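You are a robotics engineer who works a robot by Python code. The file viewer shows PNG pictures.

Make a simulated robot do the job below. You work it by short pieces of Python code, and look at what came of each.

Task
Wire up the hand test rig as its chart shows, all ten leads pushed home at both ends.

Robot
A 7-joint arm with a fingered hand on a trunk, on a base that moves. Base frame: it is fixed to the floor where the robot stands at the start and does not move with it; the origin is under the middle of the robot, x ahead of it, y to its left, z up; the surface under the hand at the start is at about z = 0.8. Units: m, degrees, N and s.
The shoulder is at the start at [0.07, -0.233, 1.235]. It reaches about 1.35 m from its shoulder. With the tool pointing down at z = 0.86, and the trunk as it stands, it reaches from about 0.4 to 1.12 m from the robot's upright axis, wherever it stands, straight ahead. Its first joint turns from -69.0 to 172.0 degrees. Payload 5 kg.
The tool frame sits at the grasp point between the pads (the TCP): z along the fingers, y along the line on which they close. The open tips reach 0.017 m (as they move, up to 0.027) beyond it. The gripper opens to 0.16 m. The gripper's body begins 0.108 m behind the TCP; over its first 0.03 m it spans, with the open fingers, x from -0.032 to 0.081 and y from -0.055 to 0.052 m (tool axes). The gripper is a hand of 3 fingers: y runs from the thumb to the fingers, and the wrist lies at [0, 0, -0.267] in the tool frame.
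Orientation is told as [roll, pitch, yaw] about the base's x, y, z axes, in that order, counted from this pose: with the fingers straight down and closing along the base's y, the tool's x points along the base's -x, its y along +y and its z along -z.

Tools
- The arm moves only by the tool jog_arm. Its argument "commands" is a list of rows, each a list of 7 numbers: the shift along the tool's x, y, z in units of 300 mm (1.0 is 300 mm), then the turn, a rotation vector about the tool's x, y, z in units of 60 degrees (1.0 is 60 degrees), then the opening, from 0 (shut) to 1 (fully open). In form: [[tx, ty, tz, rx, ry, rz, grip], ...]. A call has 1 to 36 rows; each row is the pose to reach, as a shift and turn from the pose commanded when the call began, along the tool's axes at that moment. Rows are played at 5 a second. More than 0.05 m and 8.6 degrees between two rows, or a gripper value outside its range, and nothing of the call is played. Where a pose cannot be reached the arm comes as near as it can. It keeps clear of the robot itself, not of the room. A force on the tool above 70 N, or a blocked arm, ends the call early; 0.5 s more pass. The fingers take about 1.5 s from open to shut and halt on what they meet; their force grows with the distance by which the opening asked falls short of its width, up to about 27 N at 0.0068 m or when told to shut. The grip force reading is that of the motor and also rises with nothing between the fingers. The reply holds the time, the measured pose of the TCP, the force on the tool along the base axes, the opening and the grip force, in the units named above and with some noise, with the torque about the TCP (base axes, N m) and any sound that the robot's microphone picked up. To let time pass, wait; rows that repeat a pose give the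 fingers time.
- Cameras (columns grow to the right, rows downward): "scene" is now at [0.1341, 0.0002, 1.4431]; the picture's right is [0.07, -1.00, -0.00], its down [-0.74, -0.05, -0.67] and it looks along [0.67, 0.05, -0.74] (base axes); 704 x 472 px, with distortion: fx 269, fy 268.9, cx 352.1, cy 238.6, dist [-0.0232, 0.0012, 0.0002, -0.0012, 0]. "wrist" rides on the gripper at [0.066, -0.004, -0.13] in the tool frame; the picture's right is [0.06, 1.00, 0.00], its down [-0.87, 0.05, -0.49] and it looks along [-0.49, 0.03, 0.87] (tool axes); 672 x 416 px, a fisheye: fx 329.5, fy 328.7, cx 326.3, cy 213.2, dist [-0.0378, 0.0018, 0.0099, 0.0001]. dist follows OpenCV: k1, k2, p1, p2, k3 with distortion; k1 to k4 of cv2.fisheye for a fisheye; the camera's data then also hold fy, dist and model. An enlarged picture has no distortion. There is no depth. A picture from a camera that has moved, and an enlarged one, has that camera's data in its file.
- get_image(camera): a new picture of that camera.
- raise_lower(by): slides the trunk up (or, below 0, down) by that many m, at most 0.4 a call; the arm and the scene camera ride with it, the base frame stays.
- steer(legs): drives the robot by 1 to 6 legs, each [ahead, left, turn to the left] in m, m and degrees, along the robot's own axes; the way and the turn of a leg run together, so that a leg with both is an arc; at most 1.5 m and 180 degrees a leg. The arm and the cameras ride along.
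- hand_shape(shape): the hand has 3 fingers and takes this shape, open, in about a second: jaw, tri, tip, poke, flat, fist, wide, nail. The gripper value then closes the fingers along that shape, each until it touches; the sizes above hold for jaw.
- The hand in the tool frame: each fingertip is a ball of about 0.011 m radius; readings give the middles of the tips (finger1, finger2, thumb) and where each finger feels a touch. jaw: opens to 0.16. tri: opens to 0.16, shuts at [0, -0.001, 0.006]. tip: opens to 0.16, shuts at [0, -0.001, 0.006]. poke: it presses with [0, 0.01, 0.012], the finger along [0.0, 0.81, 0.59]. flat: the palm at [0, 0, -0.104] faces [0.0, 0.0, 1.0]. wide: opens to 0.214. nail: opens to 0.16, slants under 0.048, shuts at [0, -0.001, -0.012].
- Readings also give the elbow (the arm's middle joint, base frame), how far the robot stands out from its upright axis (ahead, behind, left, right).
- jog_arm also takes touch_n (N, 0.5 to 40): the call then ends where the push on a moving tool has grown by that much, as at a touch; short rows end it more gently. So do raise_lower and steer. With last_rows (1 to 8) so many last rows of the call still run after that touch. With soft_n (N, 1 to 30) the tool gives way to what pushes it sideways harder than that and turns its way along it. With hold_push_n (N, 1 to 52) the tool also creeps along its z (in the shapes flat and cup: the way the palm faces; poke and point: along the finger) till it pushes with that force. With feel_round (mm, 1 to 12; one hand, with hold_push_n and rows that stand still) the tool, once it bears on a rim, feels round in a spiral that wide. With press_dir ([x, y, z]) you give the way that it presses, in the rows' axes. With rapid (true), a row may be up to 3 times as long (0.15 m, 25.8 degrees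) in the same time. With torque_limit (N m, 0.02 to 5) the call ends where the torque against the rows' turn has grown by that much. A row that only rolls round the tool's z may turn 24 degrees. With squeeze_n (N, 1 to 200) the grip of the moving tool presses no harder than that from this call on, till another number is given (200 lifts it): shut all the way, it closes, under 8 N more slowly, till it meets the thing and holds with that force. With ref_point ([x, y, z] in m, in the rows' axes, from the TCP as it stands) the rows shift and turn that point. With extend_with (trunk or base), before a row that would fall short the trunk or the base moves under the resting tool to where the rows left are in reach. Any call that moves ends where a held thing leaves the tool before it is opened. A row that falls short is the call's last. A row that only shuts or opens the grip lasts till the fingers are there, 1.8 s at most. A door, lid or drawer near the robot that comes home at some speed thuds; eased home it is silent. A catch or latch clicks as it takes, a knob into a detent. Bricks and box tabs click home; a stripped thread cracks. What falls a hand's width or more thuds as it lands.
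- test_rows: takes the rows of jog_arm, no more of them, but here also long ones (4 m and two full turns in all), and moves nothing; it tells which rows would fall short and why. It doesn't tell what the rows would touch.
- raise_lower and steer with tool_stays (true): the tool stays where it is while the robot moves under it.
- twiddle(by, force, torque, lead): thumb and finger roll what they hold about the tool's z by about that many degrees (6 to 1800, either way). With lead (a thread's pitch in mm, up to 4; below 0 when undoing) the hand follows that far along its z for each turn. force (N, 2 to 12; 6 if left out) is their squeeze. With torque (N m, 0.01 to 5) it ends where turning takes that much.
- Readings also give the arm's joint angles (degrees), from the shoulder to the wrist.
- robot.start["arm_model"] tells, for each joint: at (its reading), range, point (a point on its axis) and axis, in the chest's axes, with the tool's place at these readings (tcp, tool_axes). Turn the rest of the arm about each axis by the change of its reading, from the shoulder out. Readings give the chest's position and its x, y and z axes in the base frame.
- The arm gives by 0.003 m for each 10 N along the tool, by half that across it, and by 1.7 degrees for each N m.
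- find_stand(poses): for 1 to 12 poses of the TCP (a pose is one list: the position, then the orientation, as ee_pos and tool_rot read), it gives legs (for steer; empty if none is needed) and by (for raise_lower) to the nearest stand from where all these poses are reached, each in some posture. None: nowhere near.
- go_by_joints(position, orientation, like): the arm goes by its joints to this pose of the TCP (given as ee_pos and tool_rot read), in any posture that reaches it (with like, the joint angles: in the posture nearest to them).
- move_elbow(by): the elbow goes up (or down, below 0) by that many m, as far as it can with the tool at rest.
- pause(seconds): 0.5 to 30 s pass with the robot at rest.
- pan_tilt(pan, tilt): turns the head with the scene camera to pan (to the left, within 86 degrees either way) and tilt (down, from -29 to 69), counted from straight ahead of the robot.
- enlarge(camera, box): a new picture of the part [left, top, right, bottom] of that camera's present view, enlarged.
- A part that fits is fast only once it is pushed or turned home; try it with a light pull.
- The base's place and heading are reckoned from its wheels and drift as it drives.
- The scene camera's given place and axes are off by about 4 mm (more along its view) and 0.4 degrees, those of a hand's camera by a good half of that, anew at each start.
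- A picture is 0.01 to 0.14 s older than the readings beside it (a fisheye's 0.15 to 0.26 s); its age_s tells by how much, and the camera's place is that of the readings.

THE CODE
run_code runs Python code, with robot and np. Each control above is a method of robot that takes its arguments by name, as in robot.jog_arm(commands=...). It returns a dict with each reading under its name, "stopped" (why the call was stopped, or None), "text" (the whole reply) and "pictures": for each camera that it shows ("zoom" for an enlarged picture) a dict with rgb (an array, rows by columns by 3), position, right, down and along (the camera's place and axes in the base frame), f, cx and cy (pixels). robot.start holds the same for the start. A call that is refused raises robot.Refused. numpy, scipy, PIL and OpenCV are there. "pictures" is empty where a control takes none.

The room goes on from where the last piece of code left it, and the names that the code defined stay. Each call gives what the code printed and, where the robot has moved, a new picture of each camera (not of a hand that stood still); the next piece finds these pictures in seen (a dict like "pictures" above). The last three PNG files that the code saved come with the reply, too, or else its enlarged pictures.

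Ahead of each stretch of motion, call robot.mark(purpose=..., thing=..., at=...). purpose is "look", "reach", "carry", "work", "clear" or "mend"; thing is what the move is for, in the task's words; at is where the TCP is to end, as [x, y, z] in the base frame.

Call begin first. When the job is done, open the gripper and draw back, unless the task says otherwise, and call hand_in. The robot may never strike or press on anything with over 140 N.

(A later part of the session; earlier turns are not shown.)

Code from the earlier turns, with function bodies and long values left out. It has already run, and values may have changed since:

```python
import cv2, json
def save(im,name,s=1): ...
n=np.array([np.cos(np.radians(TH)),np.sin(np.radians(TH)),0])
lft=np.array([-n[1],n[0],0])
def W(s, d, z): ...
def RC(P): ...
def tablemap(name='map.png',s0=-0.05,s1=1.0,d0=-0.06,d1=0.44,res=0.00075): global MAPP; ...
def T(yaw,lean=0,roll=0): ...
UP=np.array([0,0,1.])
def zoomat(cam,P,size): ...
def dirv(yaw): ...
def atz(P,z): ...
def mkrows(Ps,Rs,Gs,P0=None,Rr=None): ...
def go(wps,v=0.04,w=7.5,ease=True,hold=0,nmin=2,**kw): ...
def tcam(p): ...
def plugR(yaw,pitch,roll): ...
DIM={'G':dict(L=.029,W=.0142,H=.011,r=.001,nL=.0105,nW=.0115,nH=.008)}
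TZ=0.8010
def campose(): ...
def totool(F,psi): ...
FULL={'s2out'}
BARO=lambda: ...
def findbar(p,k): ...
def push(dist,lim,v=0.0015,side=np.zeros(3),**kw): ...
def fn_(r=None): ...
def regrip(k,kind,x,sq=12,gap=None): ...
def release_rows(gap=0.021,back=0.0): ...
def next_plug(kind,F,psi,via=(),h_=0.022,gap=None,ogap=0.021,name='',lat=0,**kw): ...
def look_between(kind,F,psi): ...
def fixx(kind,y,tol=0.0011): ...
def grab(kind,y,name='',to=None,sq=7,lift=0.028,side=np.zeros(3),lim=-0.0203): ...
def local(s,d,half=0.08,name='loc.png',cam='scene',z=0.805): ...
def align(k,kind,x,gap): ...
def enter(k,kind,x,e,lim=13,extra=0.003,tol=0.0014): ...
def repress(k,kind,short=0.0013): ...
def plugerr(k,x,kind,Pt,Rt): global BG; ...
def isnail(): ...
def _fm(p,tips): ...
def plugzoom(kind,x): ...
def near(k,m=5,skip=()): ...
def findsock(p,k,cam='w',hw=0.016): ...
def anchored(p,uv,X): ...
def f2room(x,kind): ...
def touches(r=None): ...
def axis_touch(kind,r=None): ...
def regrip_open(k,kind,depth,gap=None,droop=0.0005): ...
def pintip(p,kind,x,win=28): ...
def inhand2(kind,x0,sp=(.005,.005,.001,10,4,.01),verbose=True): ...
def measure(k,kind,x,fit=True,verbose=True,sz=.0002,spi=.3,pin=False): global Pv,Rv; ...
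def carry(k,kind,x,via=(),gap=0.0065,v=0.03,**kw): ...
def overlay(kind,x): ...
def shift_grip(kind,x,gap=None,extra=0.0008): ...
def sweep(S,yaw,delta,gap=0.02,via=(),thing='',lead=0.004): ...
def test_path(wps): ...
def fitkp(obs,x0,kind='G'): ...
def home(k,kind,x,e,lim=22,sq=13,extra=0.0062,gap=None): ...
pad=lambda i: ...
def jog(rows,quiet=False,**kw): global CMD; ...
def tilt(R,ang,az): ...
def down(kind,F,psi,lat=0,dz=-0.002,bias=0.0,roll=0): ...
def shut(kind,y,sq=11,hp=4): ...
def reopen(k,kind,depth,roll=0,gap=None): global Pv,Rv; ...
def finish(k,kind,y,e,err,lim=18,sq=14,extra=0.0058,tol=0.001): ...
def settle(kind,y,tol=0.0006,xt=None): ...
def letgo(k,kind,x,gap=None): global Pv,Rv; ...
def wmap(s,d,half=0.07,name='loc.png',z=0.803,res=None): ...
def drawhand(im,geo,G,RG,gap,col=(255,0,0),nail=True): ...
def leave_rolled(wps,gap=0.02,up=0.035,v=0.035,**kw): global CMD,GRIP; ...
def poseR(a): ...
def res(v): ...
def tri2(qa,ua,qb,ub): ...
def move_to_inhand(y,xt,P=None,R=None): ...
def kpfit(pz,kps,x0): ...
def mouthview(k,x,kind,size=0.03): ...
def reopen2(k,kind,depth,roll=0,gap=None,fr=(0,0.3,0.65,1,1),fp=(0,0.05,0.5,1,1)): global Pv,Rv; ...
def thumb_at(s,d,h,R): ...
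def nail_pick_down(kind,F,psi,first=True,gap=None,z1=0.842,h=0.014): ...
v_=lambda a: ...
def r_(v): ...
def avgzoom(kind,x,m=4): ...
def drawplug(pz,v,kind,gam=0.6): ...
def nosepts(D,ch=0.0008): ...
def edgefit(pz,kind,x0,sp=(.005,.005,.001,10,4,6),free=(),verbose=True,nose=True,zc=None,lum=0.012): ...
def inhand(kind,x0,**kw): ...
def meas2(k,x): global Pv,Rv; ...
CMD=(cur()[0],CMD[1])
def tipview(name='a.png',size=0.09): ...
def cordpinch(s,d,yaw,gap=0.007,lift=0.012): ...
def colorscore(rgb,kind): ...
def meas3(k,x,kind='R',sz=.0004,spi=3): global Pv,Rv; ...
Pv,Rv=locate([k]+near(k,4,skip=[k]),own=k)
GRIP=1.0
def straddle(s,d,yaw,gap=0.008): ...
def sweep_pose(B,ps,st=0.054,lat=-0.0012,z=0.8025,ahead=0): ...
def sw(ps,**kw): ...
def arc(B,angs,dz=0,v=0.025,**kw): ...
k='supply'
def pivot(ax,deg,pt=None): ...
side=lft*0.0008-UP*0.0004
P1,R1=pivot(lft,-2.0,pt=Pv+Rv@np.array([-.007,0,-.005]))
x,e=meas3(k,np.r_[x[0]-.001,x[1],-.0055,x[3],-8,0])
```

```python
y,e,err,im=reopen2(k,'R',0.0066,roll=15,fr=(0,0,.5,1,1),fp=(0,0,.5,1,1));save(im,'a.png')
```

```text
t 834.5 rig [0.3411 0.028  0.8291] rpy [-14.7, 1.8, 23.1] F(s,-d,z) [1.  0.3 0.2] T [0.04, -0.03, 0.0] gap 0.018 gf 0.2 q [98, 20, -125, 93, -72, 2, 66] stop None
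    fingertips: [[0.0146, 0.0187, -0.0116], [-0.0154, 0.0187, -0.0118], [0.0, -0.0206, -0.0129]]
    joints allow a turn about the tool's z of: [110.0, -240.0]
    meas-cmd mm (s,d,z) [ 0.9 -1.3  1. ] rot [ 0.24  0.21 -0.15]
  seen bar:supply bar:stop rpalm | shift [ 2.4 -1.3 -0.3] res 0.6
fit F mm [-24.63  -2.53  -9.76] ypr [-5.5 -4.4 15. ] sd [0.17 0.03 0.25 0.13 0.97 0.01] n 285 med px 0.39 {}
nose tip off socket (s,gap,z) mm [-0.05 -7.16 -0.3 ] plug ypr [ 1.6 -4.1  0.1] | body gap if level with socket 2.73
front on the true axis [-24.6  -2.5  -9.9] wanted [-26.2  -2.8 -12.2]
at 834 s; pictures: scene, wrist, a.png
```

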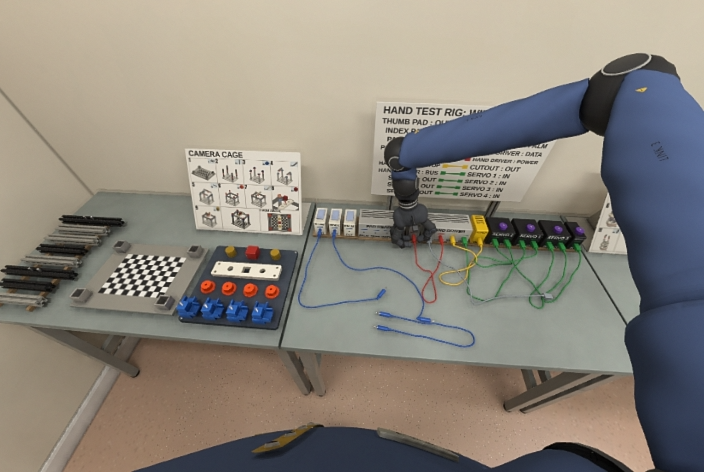

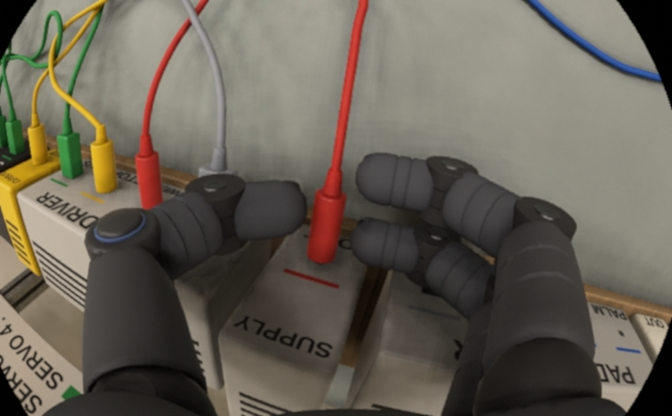

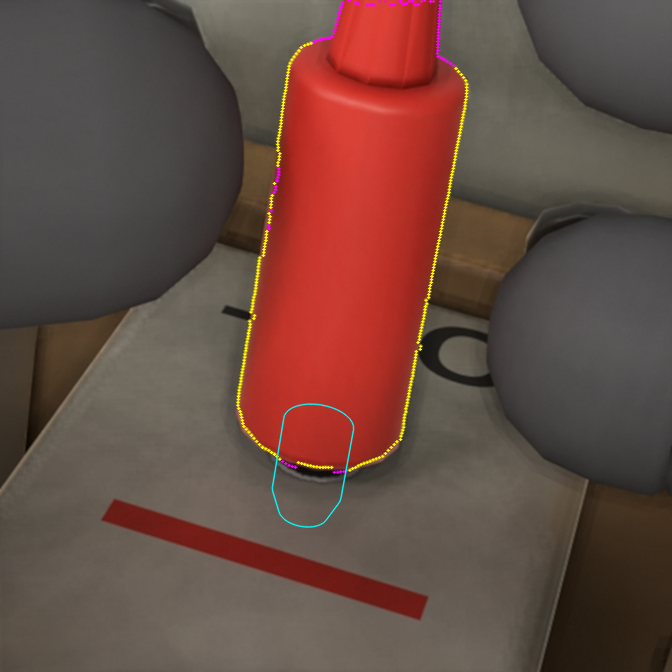

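```python
robot.mark(purpose='work',thing='red plug home into the supply socket',at=list(CMD[0]+n*0.002))
R=CMD[1];d=np.array([0.0021,0.0002,0.0032])
jog(mkrows([CMD[0]+R@d]*2,[R]*2,[GRIP]*2),quiet=True)
y=np.r_[y[:3]-d,y[3:5],0];y,e=meas3(k,y)
jog(mkrows([CMD[0]]*2,[R]*2,[0]*2),squeeze_n=20)
push(0.0027+0.0055,18,v=0.0025,hold=1)
x,e=meas3(k,y)
```

```text
seen bar:supply bar:stop rpalm | shift [ 1.5 -0.8  0.1] res 0.9
fit F mm [-25.35  -3.22 -12.39] ypr [-5.8 -6.6 -0. ] sd [0.15 0.03 0.19 0.15 1.   0.01] n 264 med px 0.49 {}
nose tip off socket (s,gap,z) mm [-0.11 -6.86  0.6 ] plug ypr [  1.9  -6.2 -15. ] | body gap if level with socket 2.59
t 836.5 rig [0.3426 0.0292 0.8254] rpy [-14.8, 1.7, 23.0] F(s,-d,z) [2.2 0.1 0.3] T [0.02, 0.01, -0.03] gap 0.0065 gf 20.2 q [98, 20, -125, 93, -72, 1, 66] stop None
    mean force: [0.17, -0.32, 0.2]
    fingertips: [[0.0153, 0.0117, -0.0117], [-0.0156, 0.0121, -0.012], [0.0002, -0.0159, -0.0135]]
    touch: [[0.0152, 0.0033, -0.0137], [-0.0144, 0.0048, -0.0134], [-0.0011, -0.0073, -0.0142]]
    joints allow a turn about the tool's z of: [110.0, -240.0]
    meas-cmd mm (s,d,z) [ 1.6 -2.2  0.4] rot [ 0.19  0.08 -0.25]
t 837.8 rig [0.3429 0.0265 0.8251] rpy [-14.8, 1.7, 23.0] F(s,-d,z) [ 1.3 -9.  -0.7] T [0.04, -0.1, 0.0] gap 0.0062 gf 20.2 q [99, 20, -126, 93, -71, 2, 66] stop None
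    fingertips: [[0.0153, 0.0117, -0.0117], [-0.0154, 0.0132, -0.0123], [0.0002, -0.0159, -0.0135]]
    touch: [[0.0155, 0.0044, -0.0122], [-0.0148, 0.0053, -0.0152], [-0.0005, -0.007, -0.0152]]
    joints allow a turn about the tool's z of: [110.0, -240.0]
    heard: snap
    meas-cmd mm (s,d,z) [1.9 3.3 0.1] rot [ 0.19  0.08 -0.25]
  seen bar:supply bar:stop | shift [ 2.1 -1.4 -0.5] res 0.3
fit F mm [-25.65  -2.07 -12.49] ypr [-5.1 -1.9 -0. ] sd [0.35 0.06 0.36 0.34 1.86 0.01] n 123 med px 0.44 {}
nose tip off socket (s,gap,z) mm [  0.42 -10.82  -2.21] plug ypr [  1.3  -1.5 -15. ] | body gap if level with socket 0.26
at 838 s; pictures: scene, wrist, a.png
```

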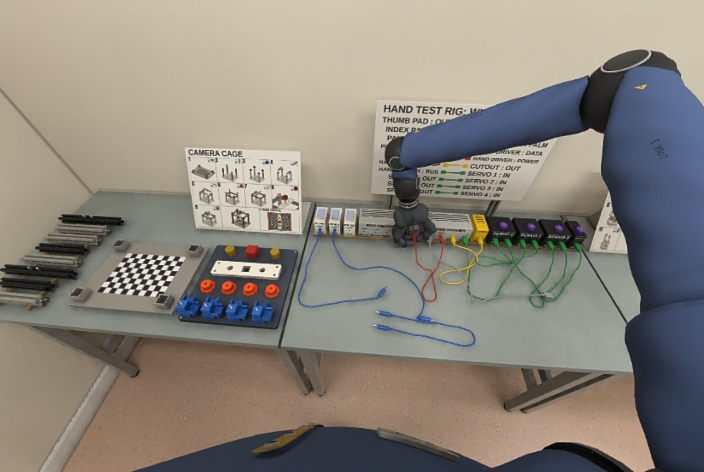

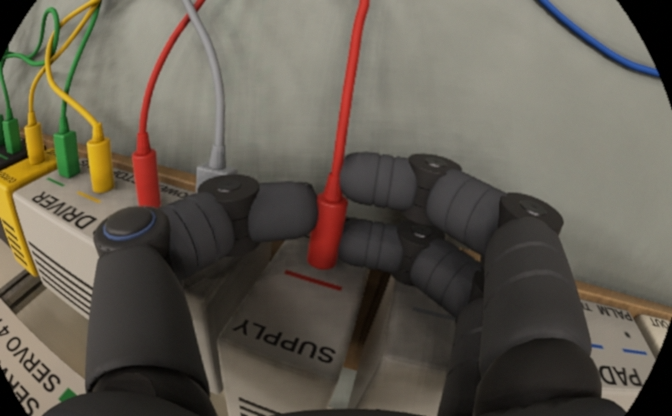

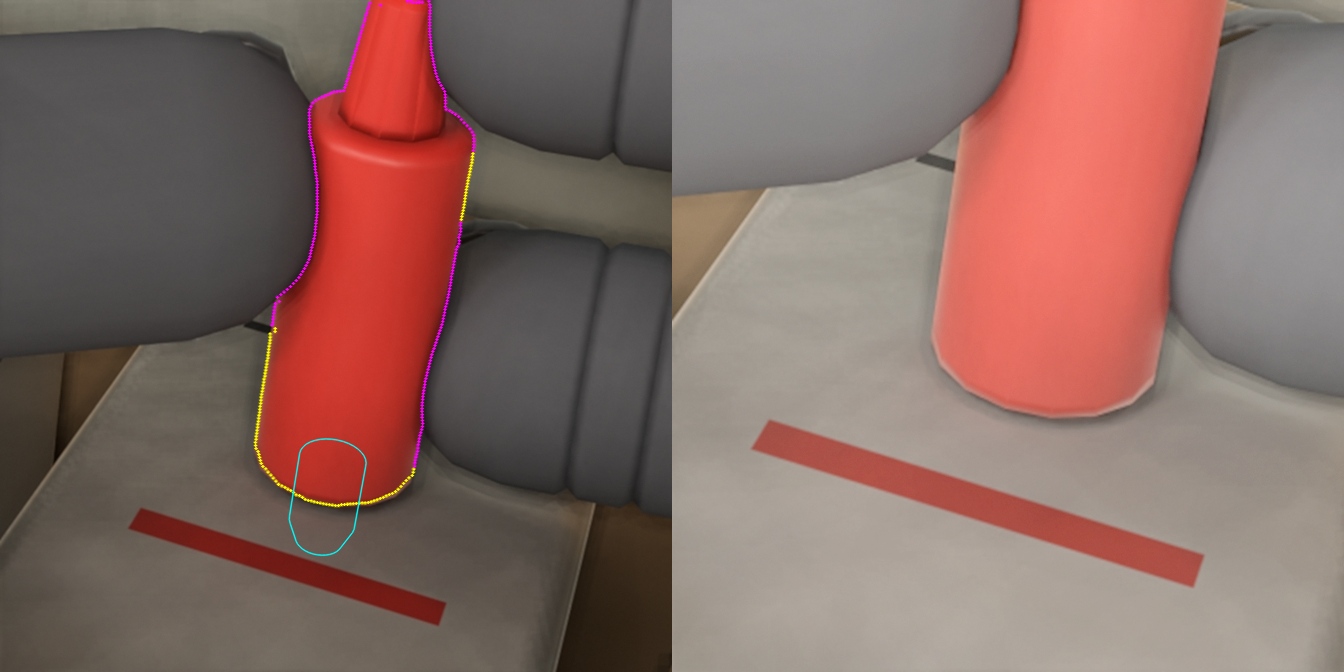

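```python
push(0.003,7,v=0.0025,hold=1)
x,e=meas3(k,np.r_[x[0]+.001,x[1],-.014,x[3:]])
FULL.add('supply') if isinstance(FULL,set) else FULL.append('supply')
im=tablemap();save(local(.73,.21,.08,None),'b.png')
```

```text
t 838.9 rig [0.3428 0.0263 0.8248] rpy [-14.8, 1.6, 23.0] F(s,-d,z) [ 1.3 -4.8 -0.7] T [-0.01, -0.05, 0.01] gap 0.0065 gf 20.4 q [99, 20, -126, 93, -72, 2, 66] stop stopped in row 3: the force on the tool changed by as much as was asked; the commanded pose now lies on the row's line, as far along as the tool got
    fingertips: [[0.0153, 0.0117, -0.0117], [-0.0153, 0.0119, -0.0109], [0.0002, -0.0159, -0.0135]]
    touch: [[0.0155, 0.0041, -0.0139], [-0.0156, 0.0047, -0.014], [-0.0007, -0.0073, -0.0153]]
    joints allow a turn about the tool's z of: [110.0, -240.0]
    stopped in row 3: the force on the tool changed by as much as was asked; the commanded pose now lies on the row's line, as far along as the tool got
    meas-cmd mm (s,d,z) [ 1.7 -0.  -0.2] rot [ 0.23 -0.01 -0.25]
  seen bar:supply bar:stop | shift [ 1.6 -1.7 -0.5] res 0.2
fit F mm [-24.28  -2.42 -13.92] ypr [-5.3  0.1 -0. ] sd [0.33 0.05 0.35 0.32 1.82 0.01] n 120 med px 0.39 {}
nose tip off socket (s,gap,z) mm [ 0.21 -9.84 -1.29] plug ypr [  0.5   0.4 -15. ] | body gap if level with socket 0.30
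at 839 s; pictures: scene, wrist, a.png, map.png, b.png
```

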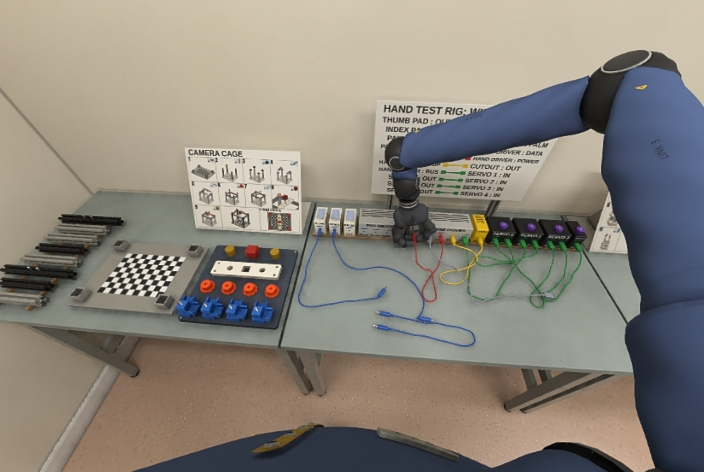

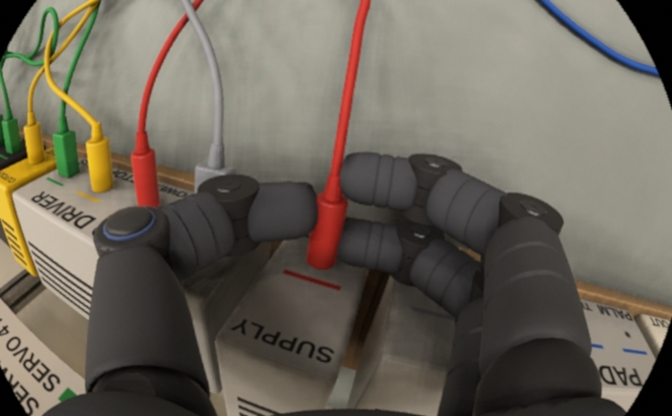

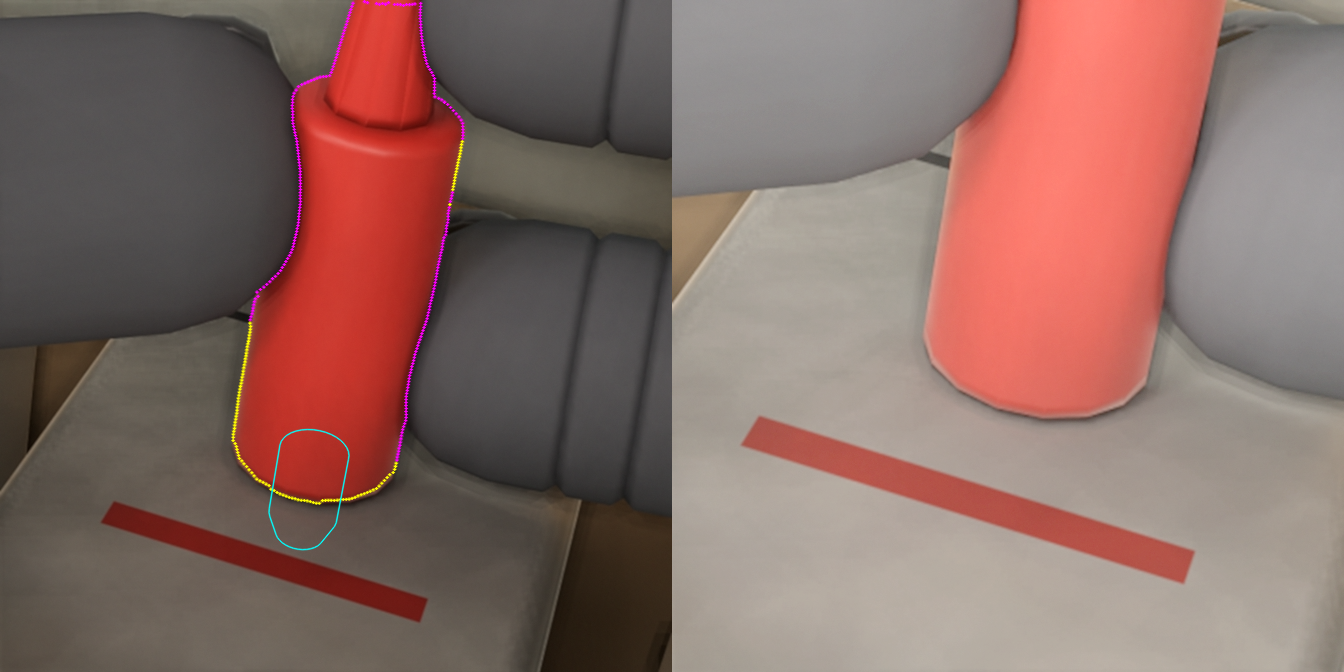

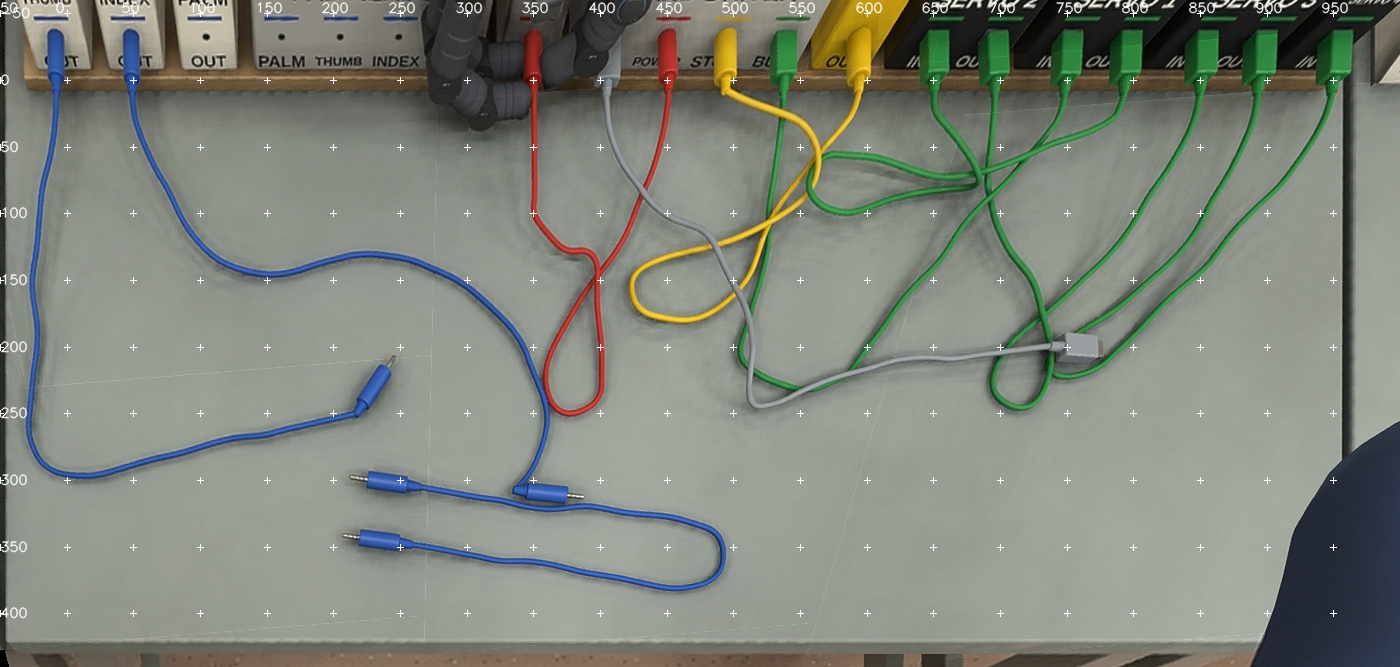

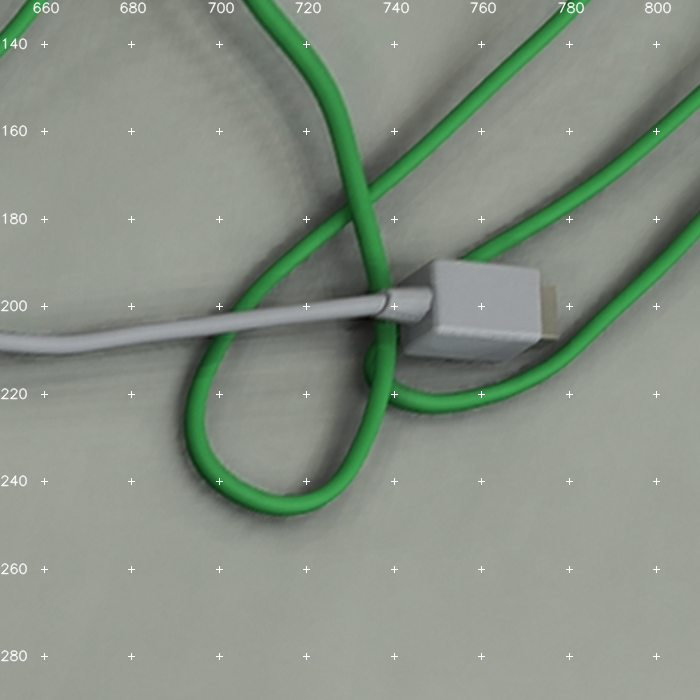

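```python
robot.mark(purpose='clear',thing='red plug seated in the supply',at=list(W(.36,.08,.875)))
leave_rolled([(W(.40,.11,.882),T(8),0.014)],gap=0.017,up=0.042,v=0.05,quiet=True)
tgt=W(.657,.212,.845);robot.mark(purpose='reach',thing='grey lead, to lift its free plug out of the green loops',at=list(atz(tgt,.80)))
go([(W(.58,.19,.872),T(-48),0.010),(tgt,T(-68),0.008)],v=0.09,hold=1)
im,geo=wmap(.675,.21,0.07);G,RG=campose();save(drawhand(im,geo,atz(G,.8),RG,0.007),'a.png');print(RC(G))
```

```text
t 845.6 rig [0.6586 0.2107 0.8429] rpy [0.1, 0.3, -67.9] F(s,-d,z) [-0.4 -0.2  0. ] T [-0.04, 0.03, -0.01] gap 0.008 gf 0.1 q [99, 69, -120, 115, -69, -6, 129] stop None
    fingertips: [[0.0151, 0.0149, -0.0127], [-0.0141, 0.0146, -0.0105], [0.0001, -0.0169, -0.0125]]
    joints allow a turn about the tool's z of: [40.0, -300.0]
    meas-cmd mm (s,d,z) [ 1.6 -1.3 -2.1] rot [0.32 0.02 0.1 ]
[0.6593 0.2096 0.8442]
at 846 s; pictures: scene, wrist, a.png
```

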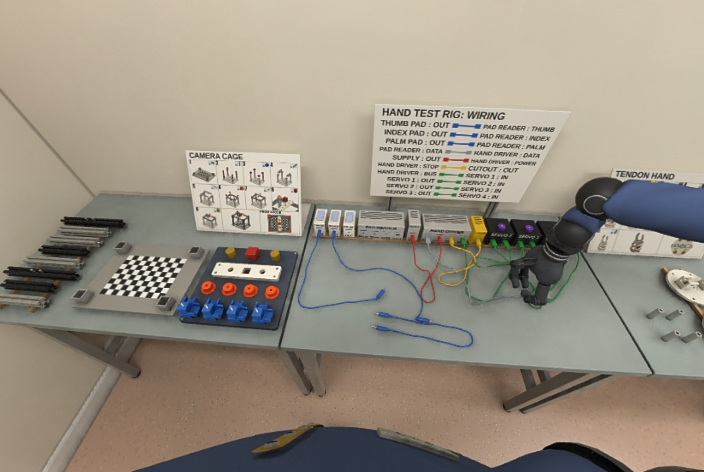

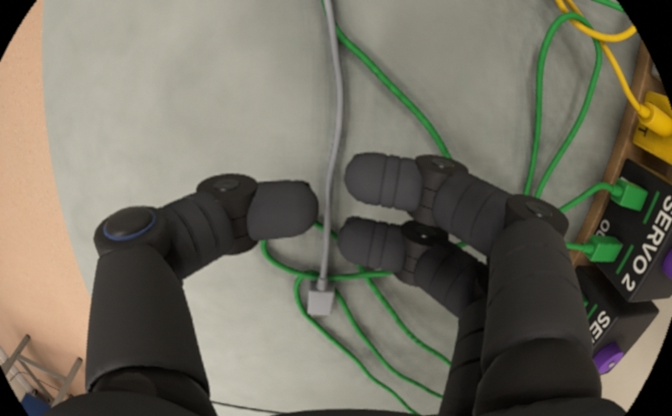

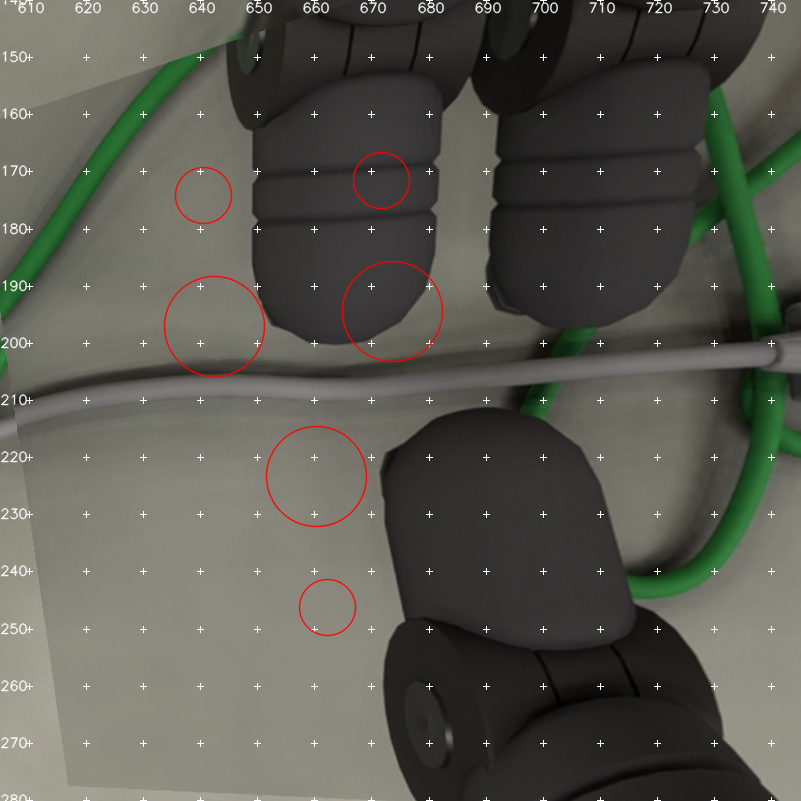

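```python
a=straddle(.671,.2072,-69,gap=0.007)
jog(mkrows([CMD[0]]*2,[CMD[1]]*2,[0,0]),squeeze_n=8,hold_push_n=2);b=tipview(None,0.14)
save(np.hstack([a,b]),'a.png')
```

```text
down [0.6708 0.2068 0.7987] True
t 849.5 rig [0.6706 0.2066 0.7991] rpy [-0.2, -0.1, -69.4] F(s,-d,z) [0.2 0.  1.8] T [-0.02, 0.06, -0.01] gap 0.0 gf 8.1 q [95, 68, -120, 112, -65, -8, 128] stop None
    mean force: [0.06, -0.09, 3.34]
    fingertips: [[0.015, 0.005, -0.0108], [-0.0151, 0.0074, -0.0103], [-0.0003, -0.011, -0.0119]]
    touch: [-, [-0.0149, 0.0075, 0.0002], [0.0012, -0.0086, -0.0004]]
    joints allow a turn about the tool's z of: [40.0, -300.0]
    meas-cmd mm (s,d,z) [0. 0. 0.] rot [0. 0. 0.]
at 850 s; pictures: scene, wrist, a.png
```

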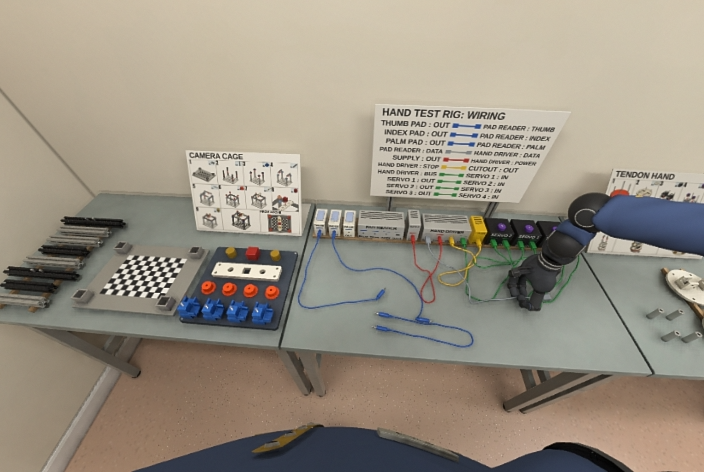

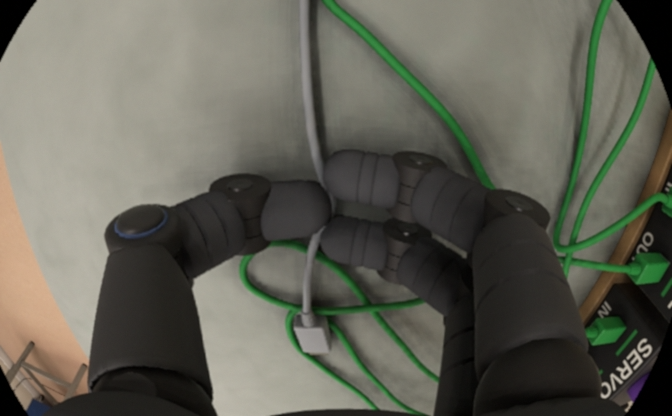

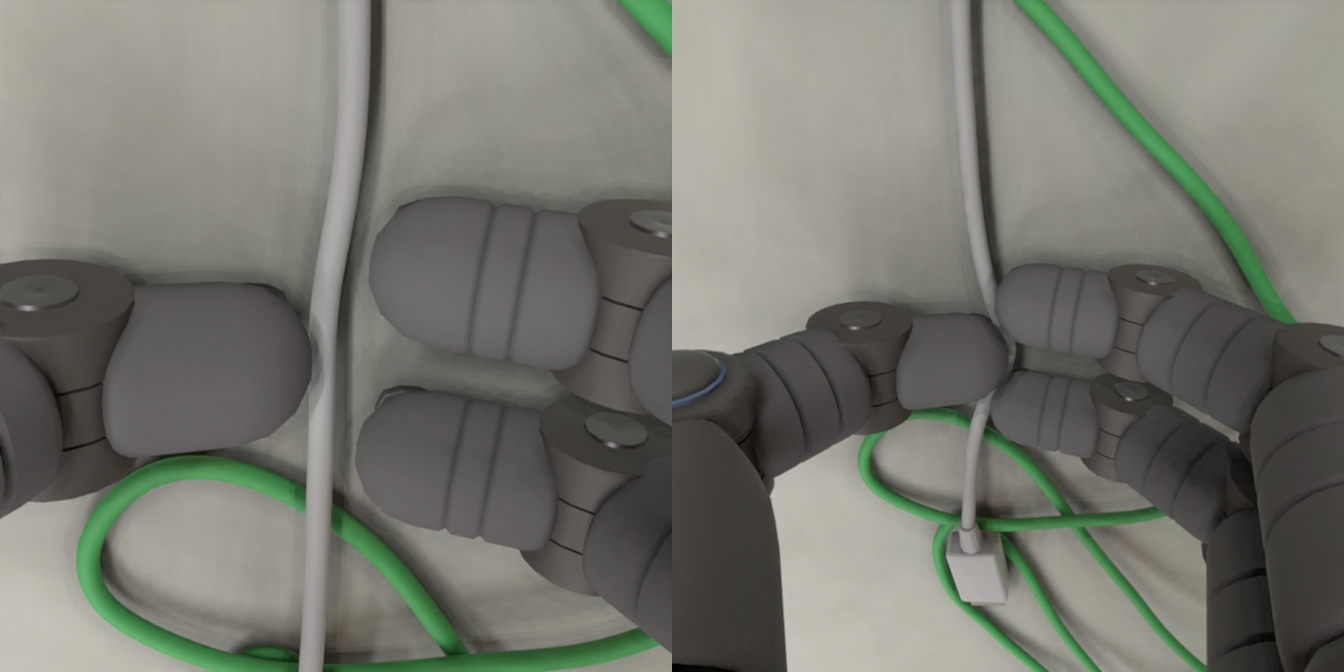

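```python
robot.mark(purpose='carry',thing='grey plug to free table',at=list(W(.60,.295,.806)))
P,R=CMD
go([(P+UP*0.012,R,None,0.012),(P+UP*0.055+lft*0.004,R,None,0.03)],ease=False,hold=1)
save(np.hstack([tipview(None,0.2),cv2.resize(local(.72,.2,.1,None),(672,672))]),'a.png')
```

```text
t 850.9 rig [0.6667 0.2079 0.8522] rpy [-0.1, 0.0, -69.4] F(s,-d,z) [ 0.5 -0.1  0. ] T [0.0, -0.02, 0.0] gap 0.0 gf 7.9 q [98, 70, -118, 114, -71, -6, 130] stop None
    fingertips: [[0.0159, 0.0069, -0.0108], [-0.0151, 0.0074, -0.0103], [-0.0001, -0.01, -0.0129]]
    joints allow a turn about the tool's z of: [40.0, -300.0]
    meas-cmd mm (s,d,z) [ 0.1  1.3 -1.9] rot [ 0.13 -0.06  0.  ]
at 851 s; pictures: scene, wrist, a.png
```

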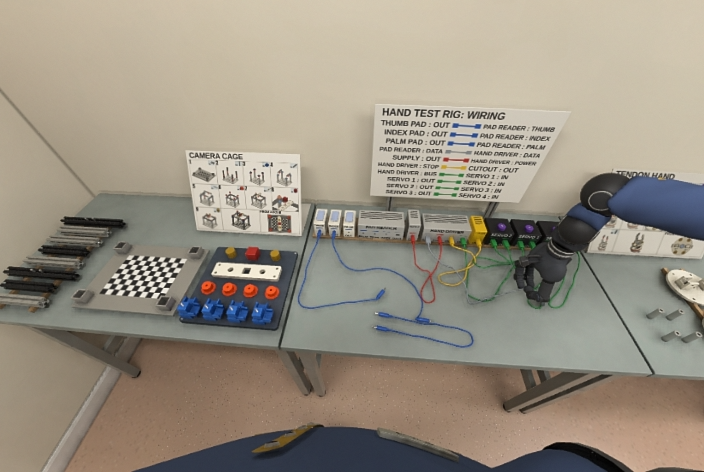

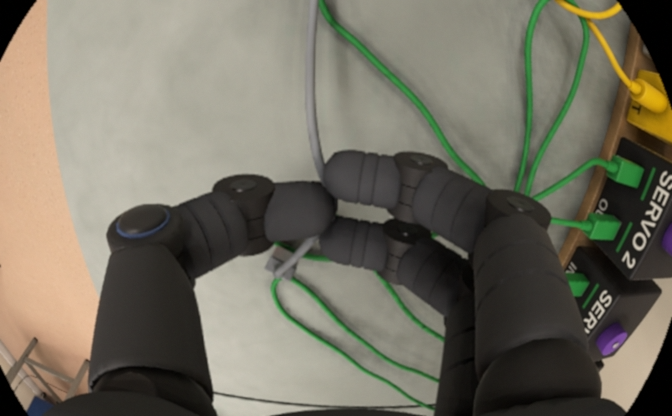

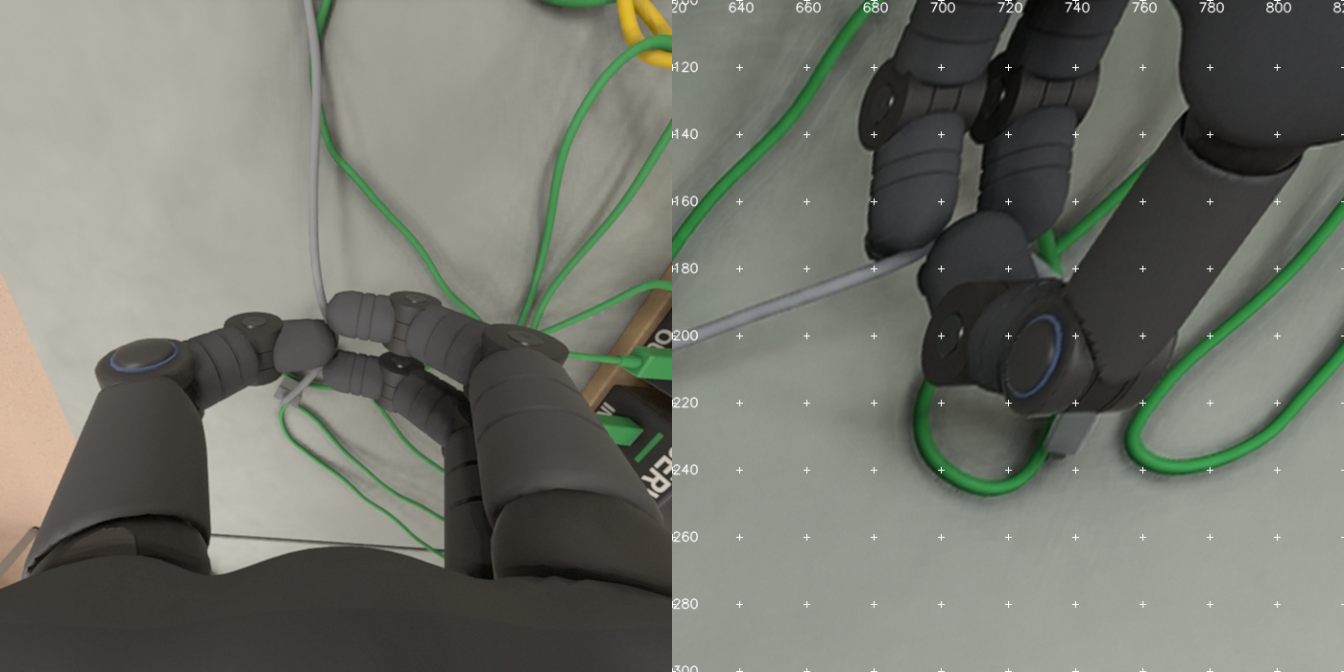

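```python
go([(W(.662,.215,.878),T(-68),None,0.03),(W(.635,.285,.878),T(-58),None,0.04),(W(.635,.285,.866),T(-58),None,0.02)],ease=False,hold=2,touch_n=2.5)
save(np.hstack([tipview(None,0.2),cv2.resize(local(.70,.28,.09,None),(672,672))]),'a.png')
```

```text
t 855.9 rig [0.6349 0.2862 0.865 ] rpy [0.2, 0.2, -58.1] F(s,-d,z) [ 0.4 -0.2 -0.2] T [0.02, -0.01, 0.01] gap 0.0 gf 7.7 q [101, 74, -120, 126, -72, -9, 126] stop None
    mean force: [0.15, 0.07, -0.26]
    fingertips: [[0.0159, 0.0069, -0.0108], [-0.015, 0.0061, -0.0109], [-0.0001, -0.01, -0.0129]]
    joints allow a turn about the tool's z of: [40.0, -290.0]
    meas-cmd mm (s,d,z) [-0.1  1.2 -1. ] rot [ 0.28 -0.06 -0.1 ]
at 857 s; pictures: scene, wrist, a.png
```

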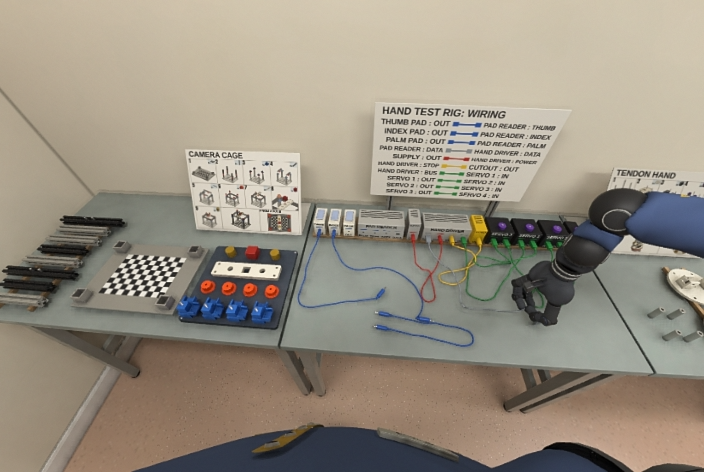

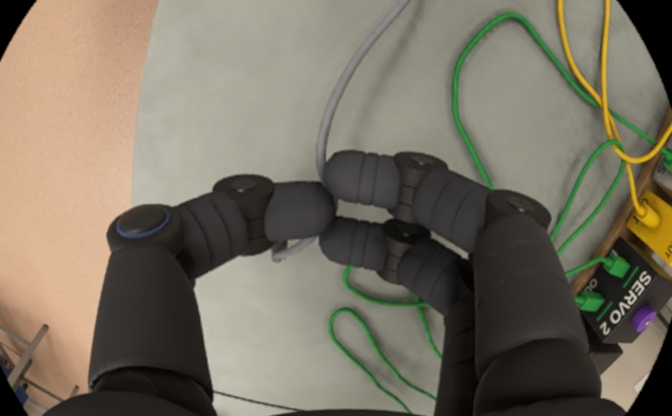

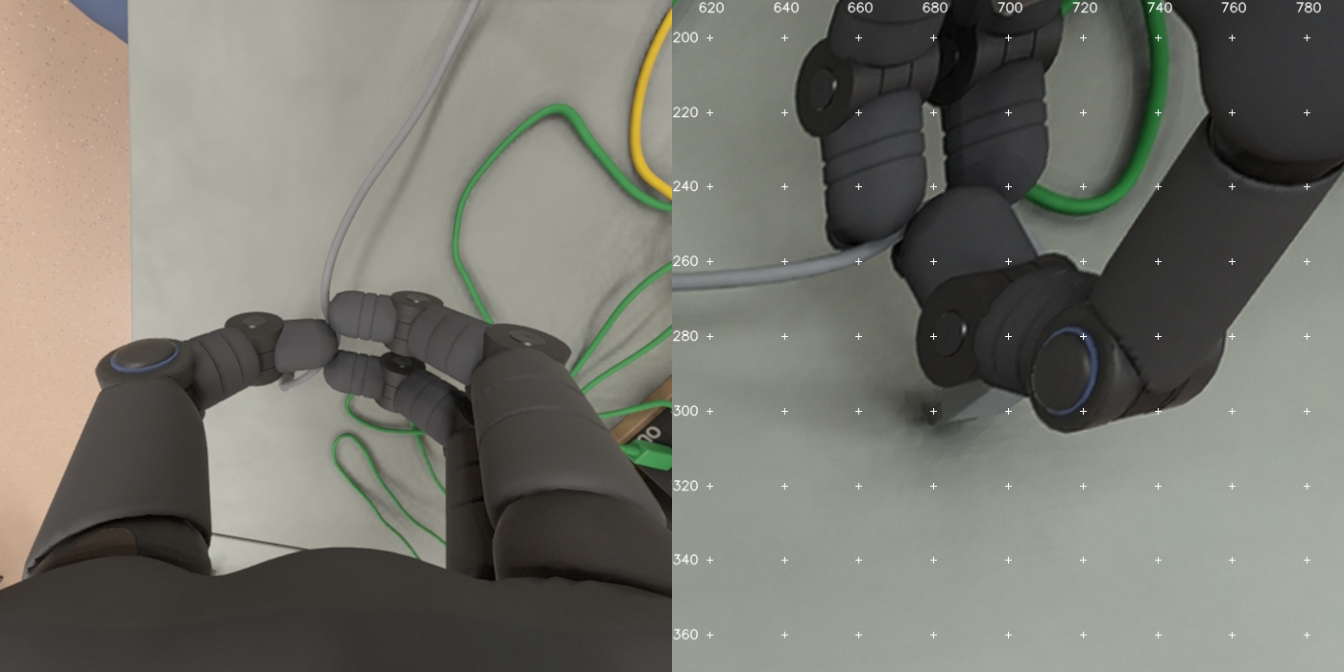

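```python
R=CMD[1]
go([(W(.617,.286,.872),R,None,0.03),(W(.598,.286,.865),R,None,0.03),(W(.580,.286,.848),R,None,0.03),(W(.566,.286,.828),R,None,0.03),(W(.552,.286,.810),R,None,0.03)],ease=False,hold=1)
save(np.hstack([tipview(None,0.2),cv2.resize(local(.60,.29,.1,None),(672,672))]),'a.png')
```

```text
t 858.2 rig [0.5525 0.2884 0.8067] rpy [0.1, -0.1, -57.7] F(s,-d,z) [0.9 0.7 0.8] T [-0.02, -0.04, -0.05] gap 0.0 gf 8.2 q [95, 64, -122, 127, -67, -15, 135] stop None
    fingertips: [[0.0159, 0.0069, -0.0108], [-0.015, 0.0061, -0.0109], [-0.0001, -0.01, -0.0129]]
    joints allow a turn about the tool's z of: [40.0, -300.0]
    meas-cmd mm (s,d,z) [ 0.5  2.4 -3.3] rot [-0.03 -0.14  0.3 ]
at 859 s; pictures: scene, wrist, a.png
```

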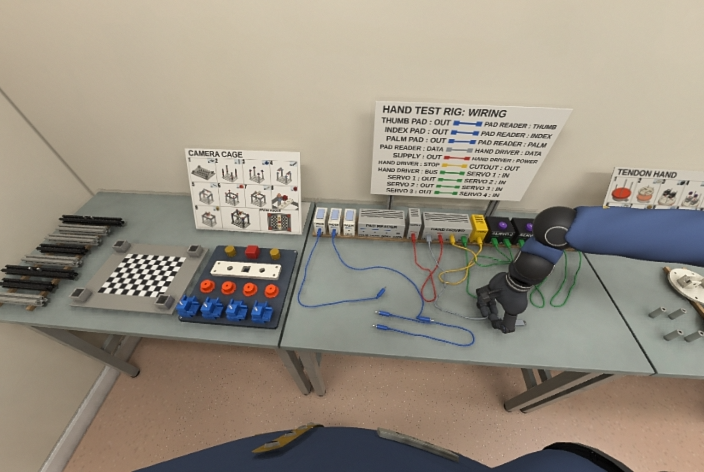

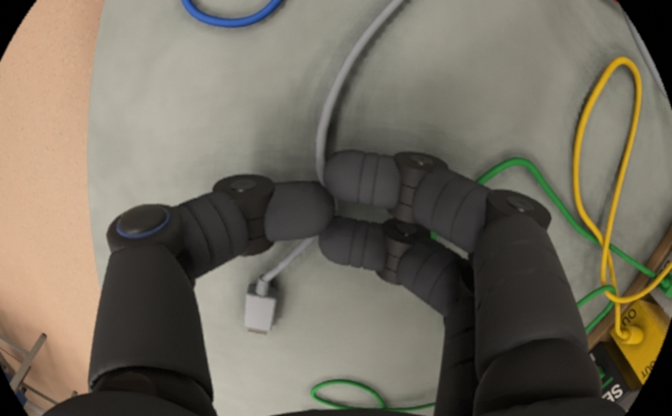

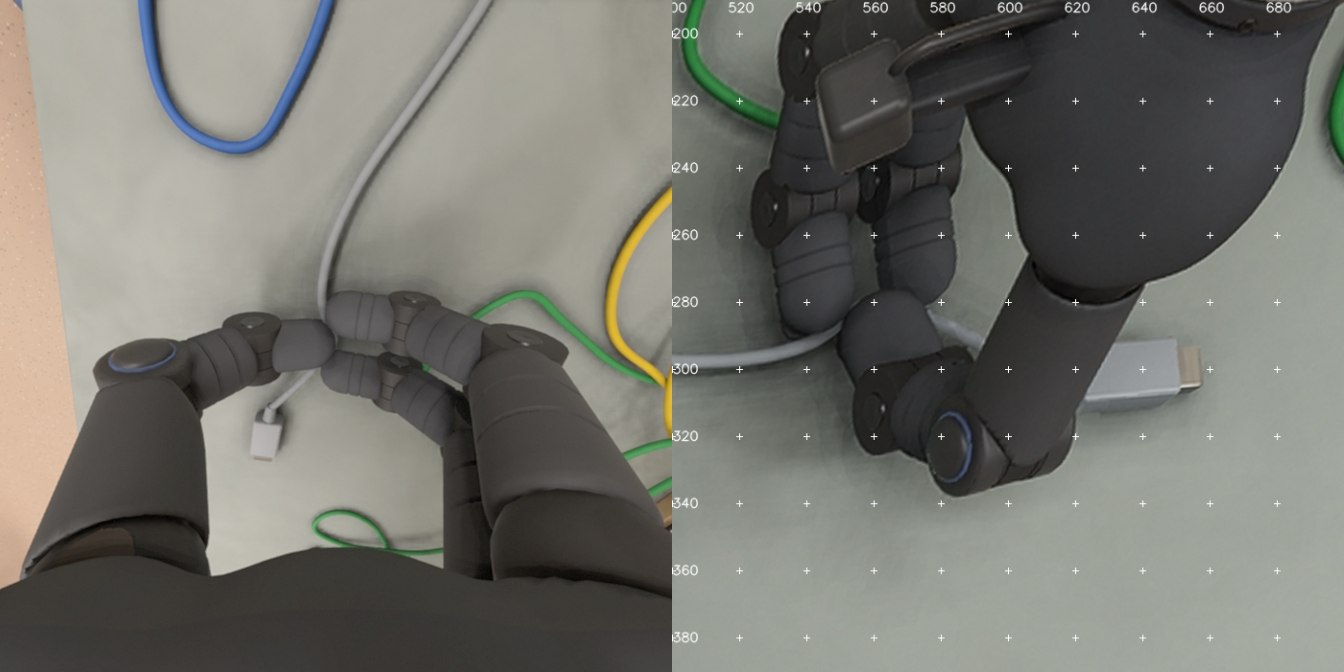

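```python
P,R=CMD;robot.mark(purpose='clear',thing='grey lead',at=list(W(.58,.295,.84)))
jog(mkrows([P,P+UP*0.002],[R,R],[0.009/.16]*2),quiet=True)
robot.mark(purpose='reach',thing='grey plug',at=list(W(.622,.303,.80)))
go([(P+UP*0.018,R,0.012,0.03),(W(.575,.297,.84),T(-60),0.024,0.05),(W(.605,.303,.843),T(-62),0.028,0.04)],ease=False,hold=1)
im,geo=wmap(.63,.30,0.06);save(im,'a.png')
```

```text
t 860.9 rig [0.6021 0.3026 0.8404] rpy [0.0, 0.1, -61.6] F(s,-d,z) [-0.2 -0.7  0.7] T [-0.02, -0.04, 0.01] gap 0.0265 gf 0.0 q [98, 72, -121, 128, -70, -12, 133] stop None
    fingertips: [[0.0143, 0.0239, -0.0119], [-0.0147, 0.0237, -0.0121], [-0.0002, -0.0262, -0.0134]]
    joints allow a turn about the tool's z of: [40.0, -300.0]
    meas-cmd mm (s,d,z) [-2.9 -0.4 -2.6] rot [0.09 0.05 0.4 ]
at 861 s; pictures: scene, wrist, a.png
```

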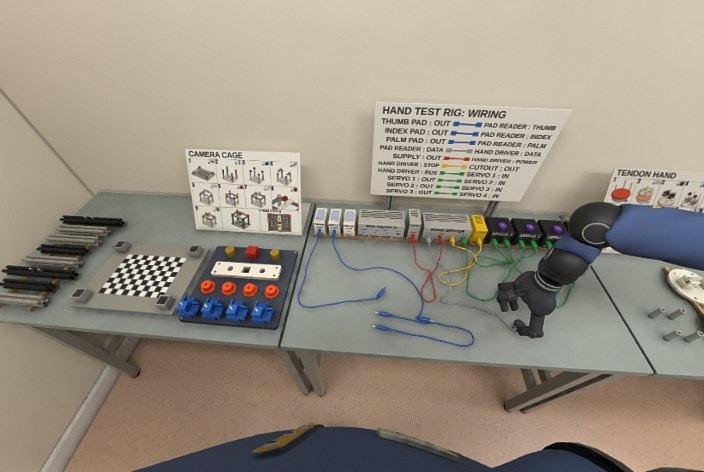

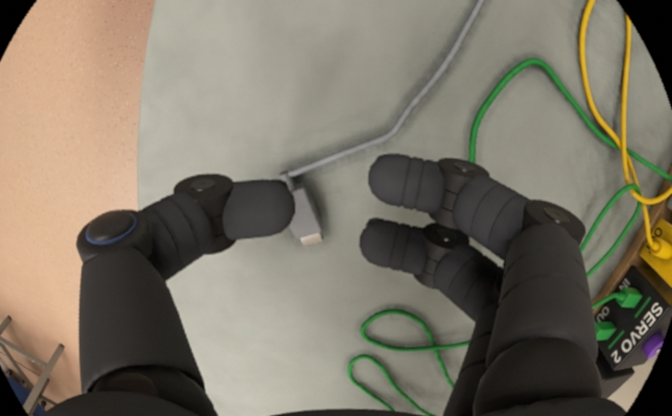

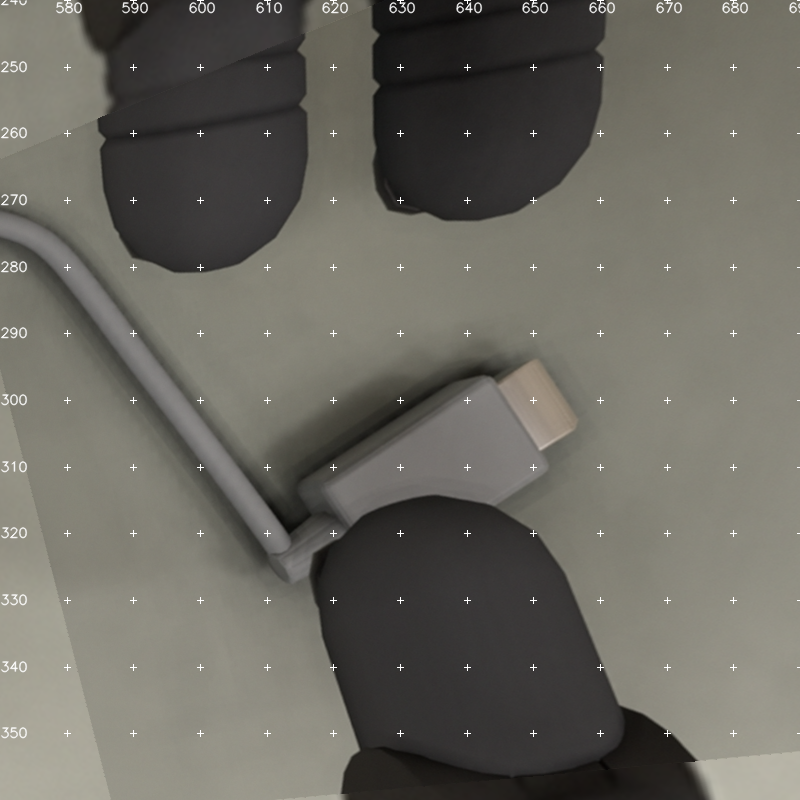

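```python
def ontableG(C,yaw,size=0.07):
    D=DIM['Gy'];z=TZ+D['H']/2;F0=atz(C,z)+dirv(yaw)*D['L']/2;x0=totool(F0,yaw)
    p=tcam(zoomat('wrist',atz(C,z),size));y,im=edgefit(p,'Gy',x0,sp=(.008,.008,1e-4,15,.01,.01),verbose=False)
    y,im=edgefit(p,'Gy',np.r_[y[:2],x0[2],y[3],x0[4:]],sp=(.008,.008,1e-4,15,.01,.01))
    Pv,Rv=campose();F=Pv+Rv@y[:3];a=Rv@plugR(*y[3:6])[:,0];psi=np.degrees(np.arctan2(a[1],a[0]));print('F rig',RC(F),'yaw %.1f'%psi);return F,psi,im
F,psi,im=ontableG(W(.6335,.3115,.806),-41);save(im,'a.png')
```

```text
edge fit F mm [-40.3   -9.51  34.54] ypr [21.8 -0.1 -0.1] sd [0.09 0.05 0.1  0.17 0.01 0.01] n 113 64 med px 0.45 {}
F rig [0.6432 0.304  0.8056] yaw -39.8
at 861 s; pictures: a.png
```

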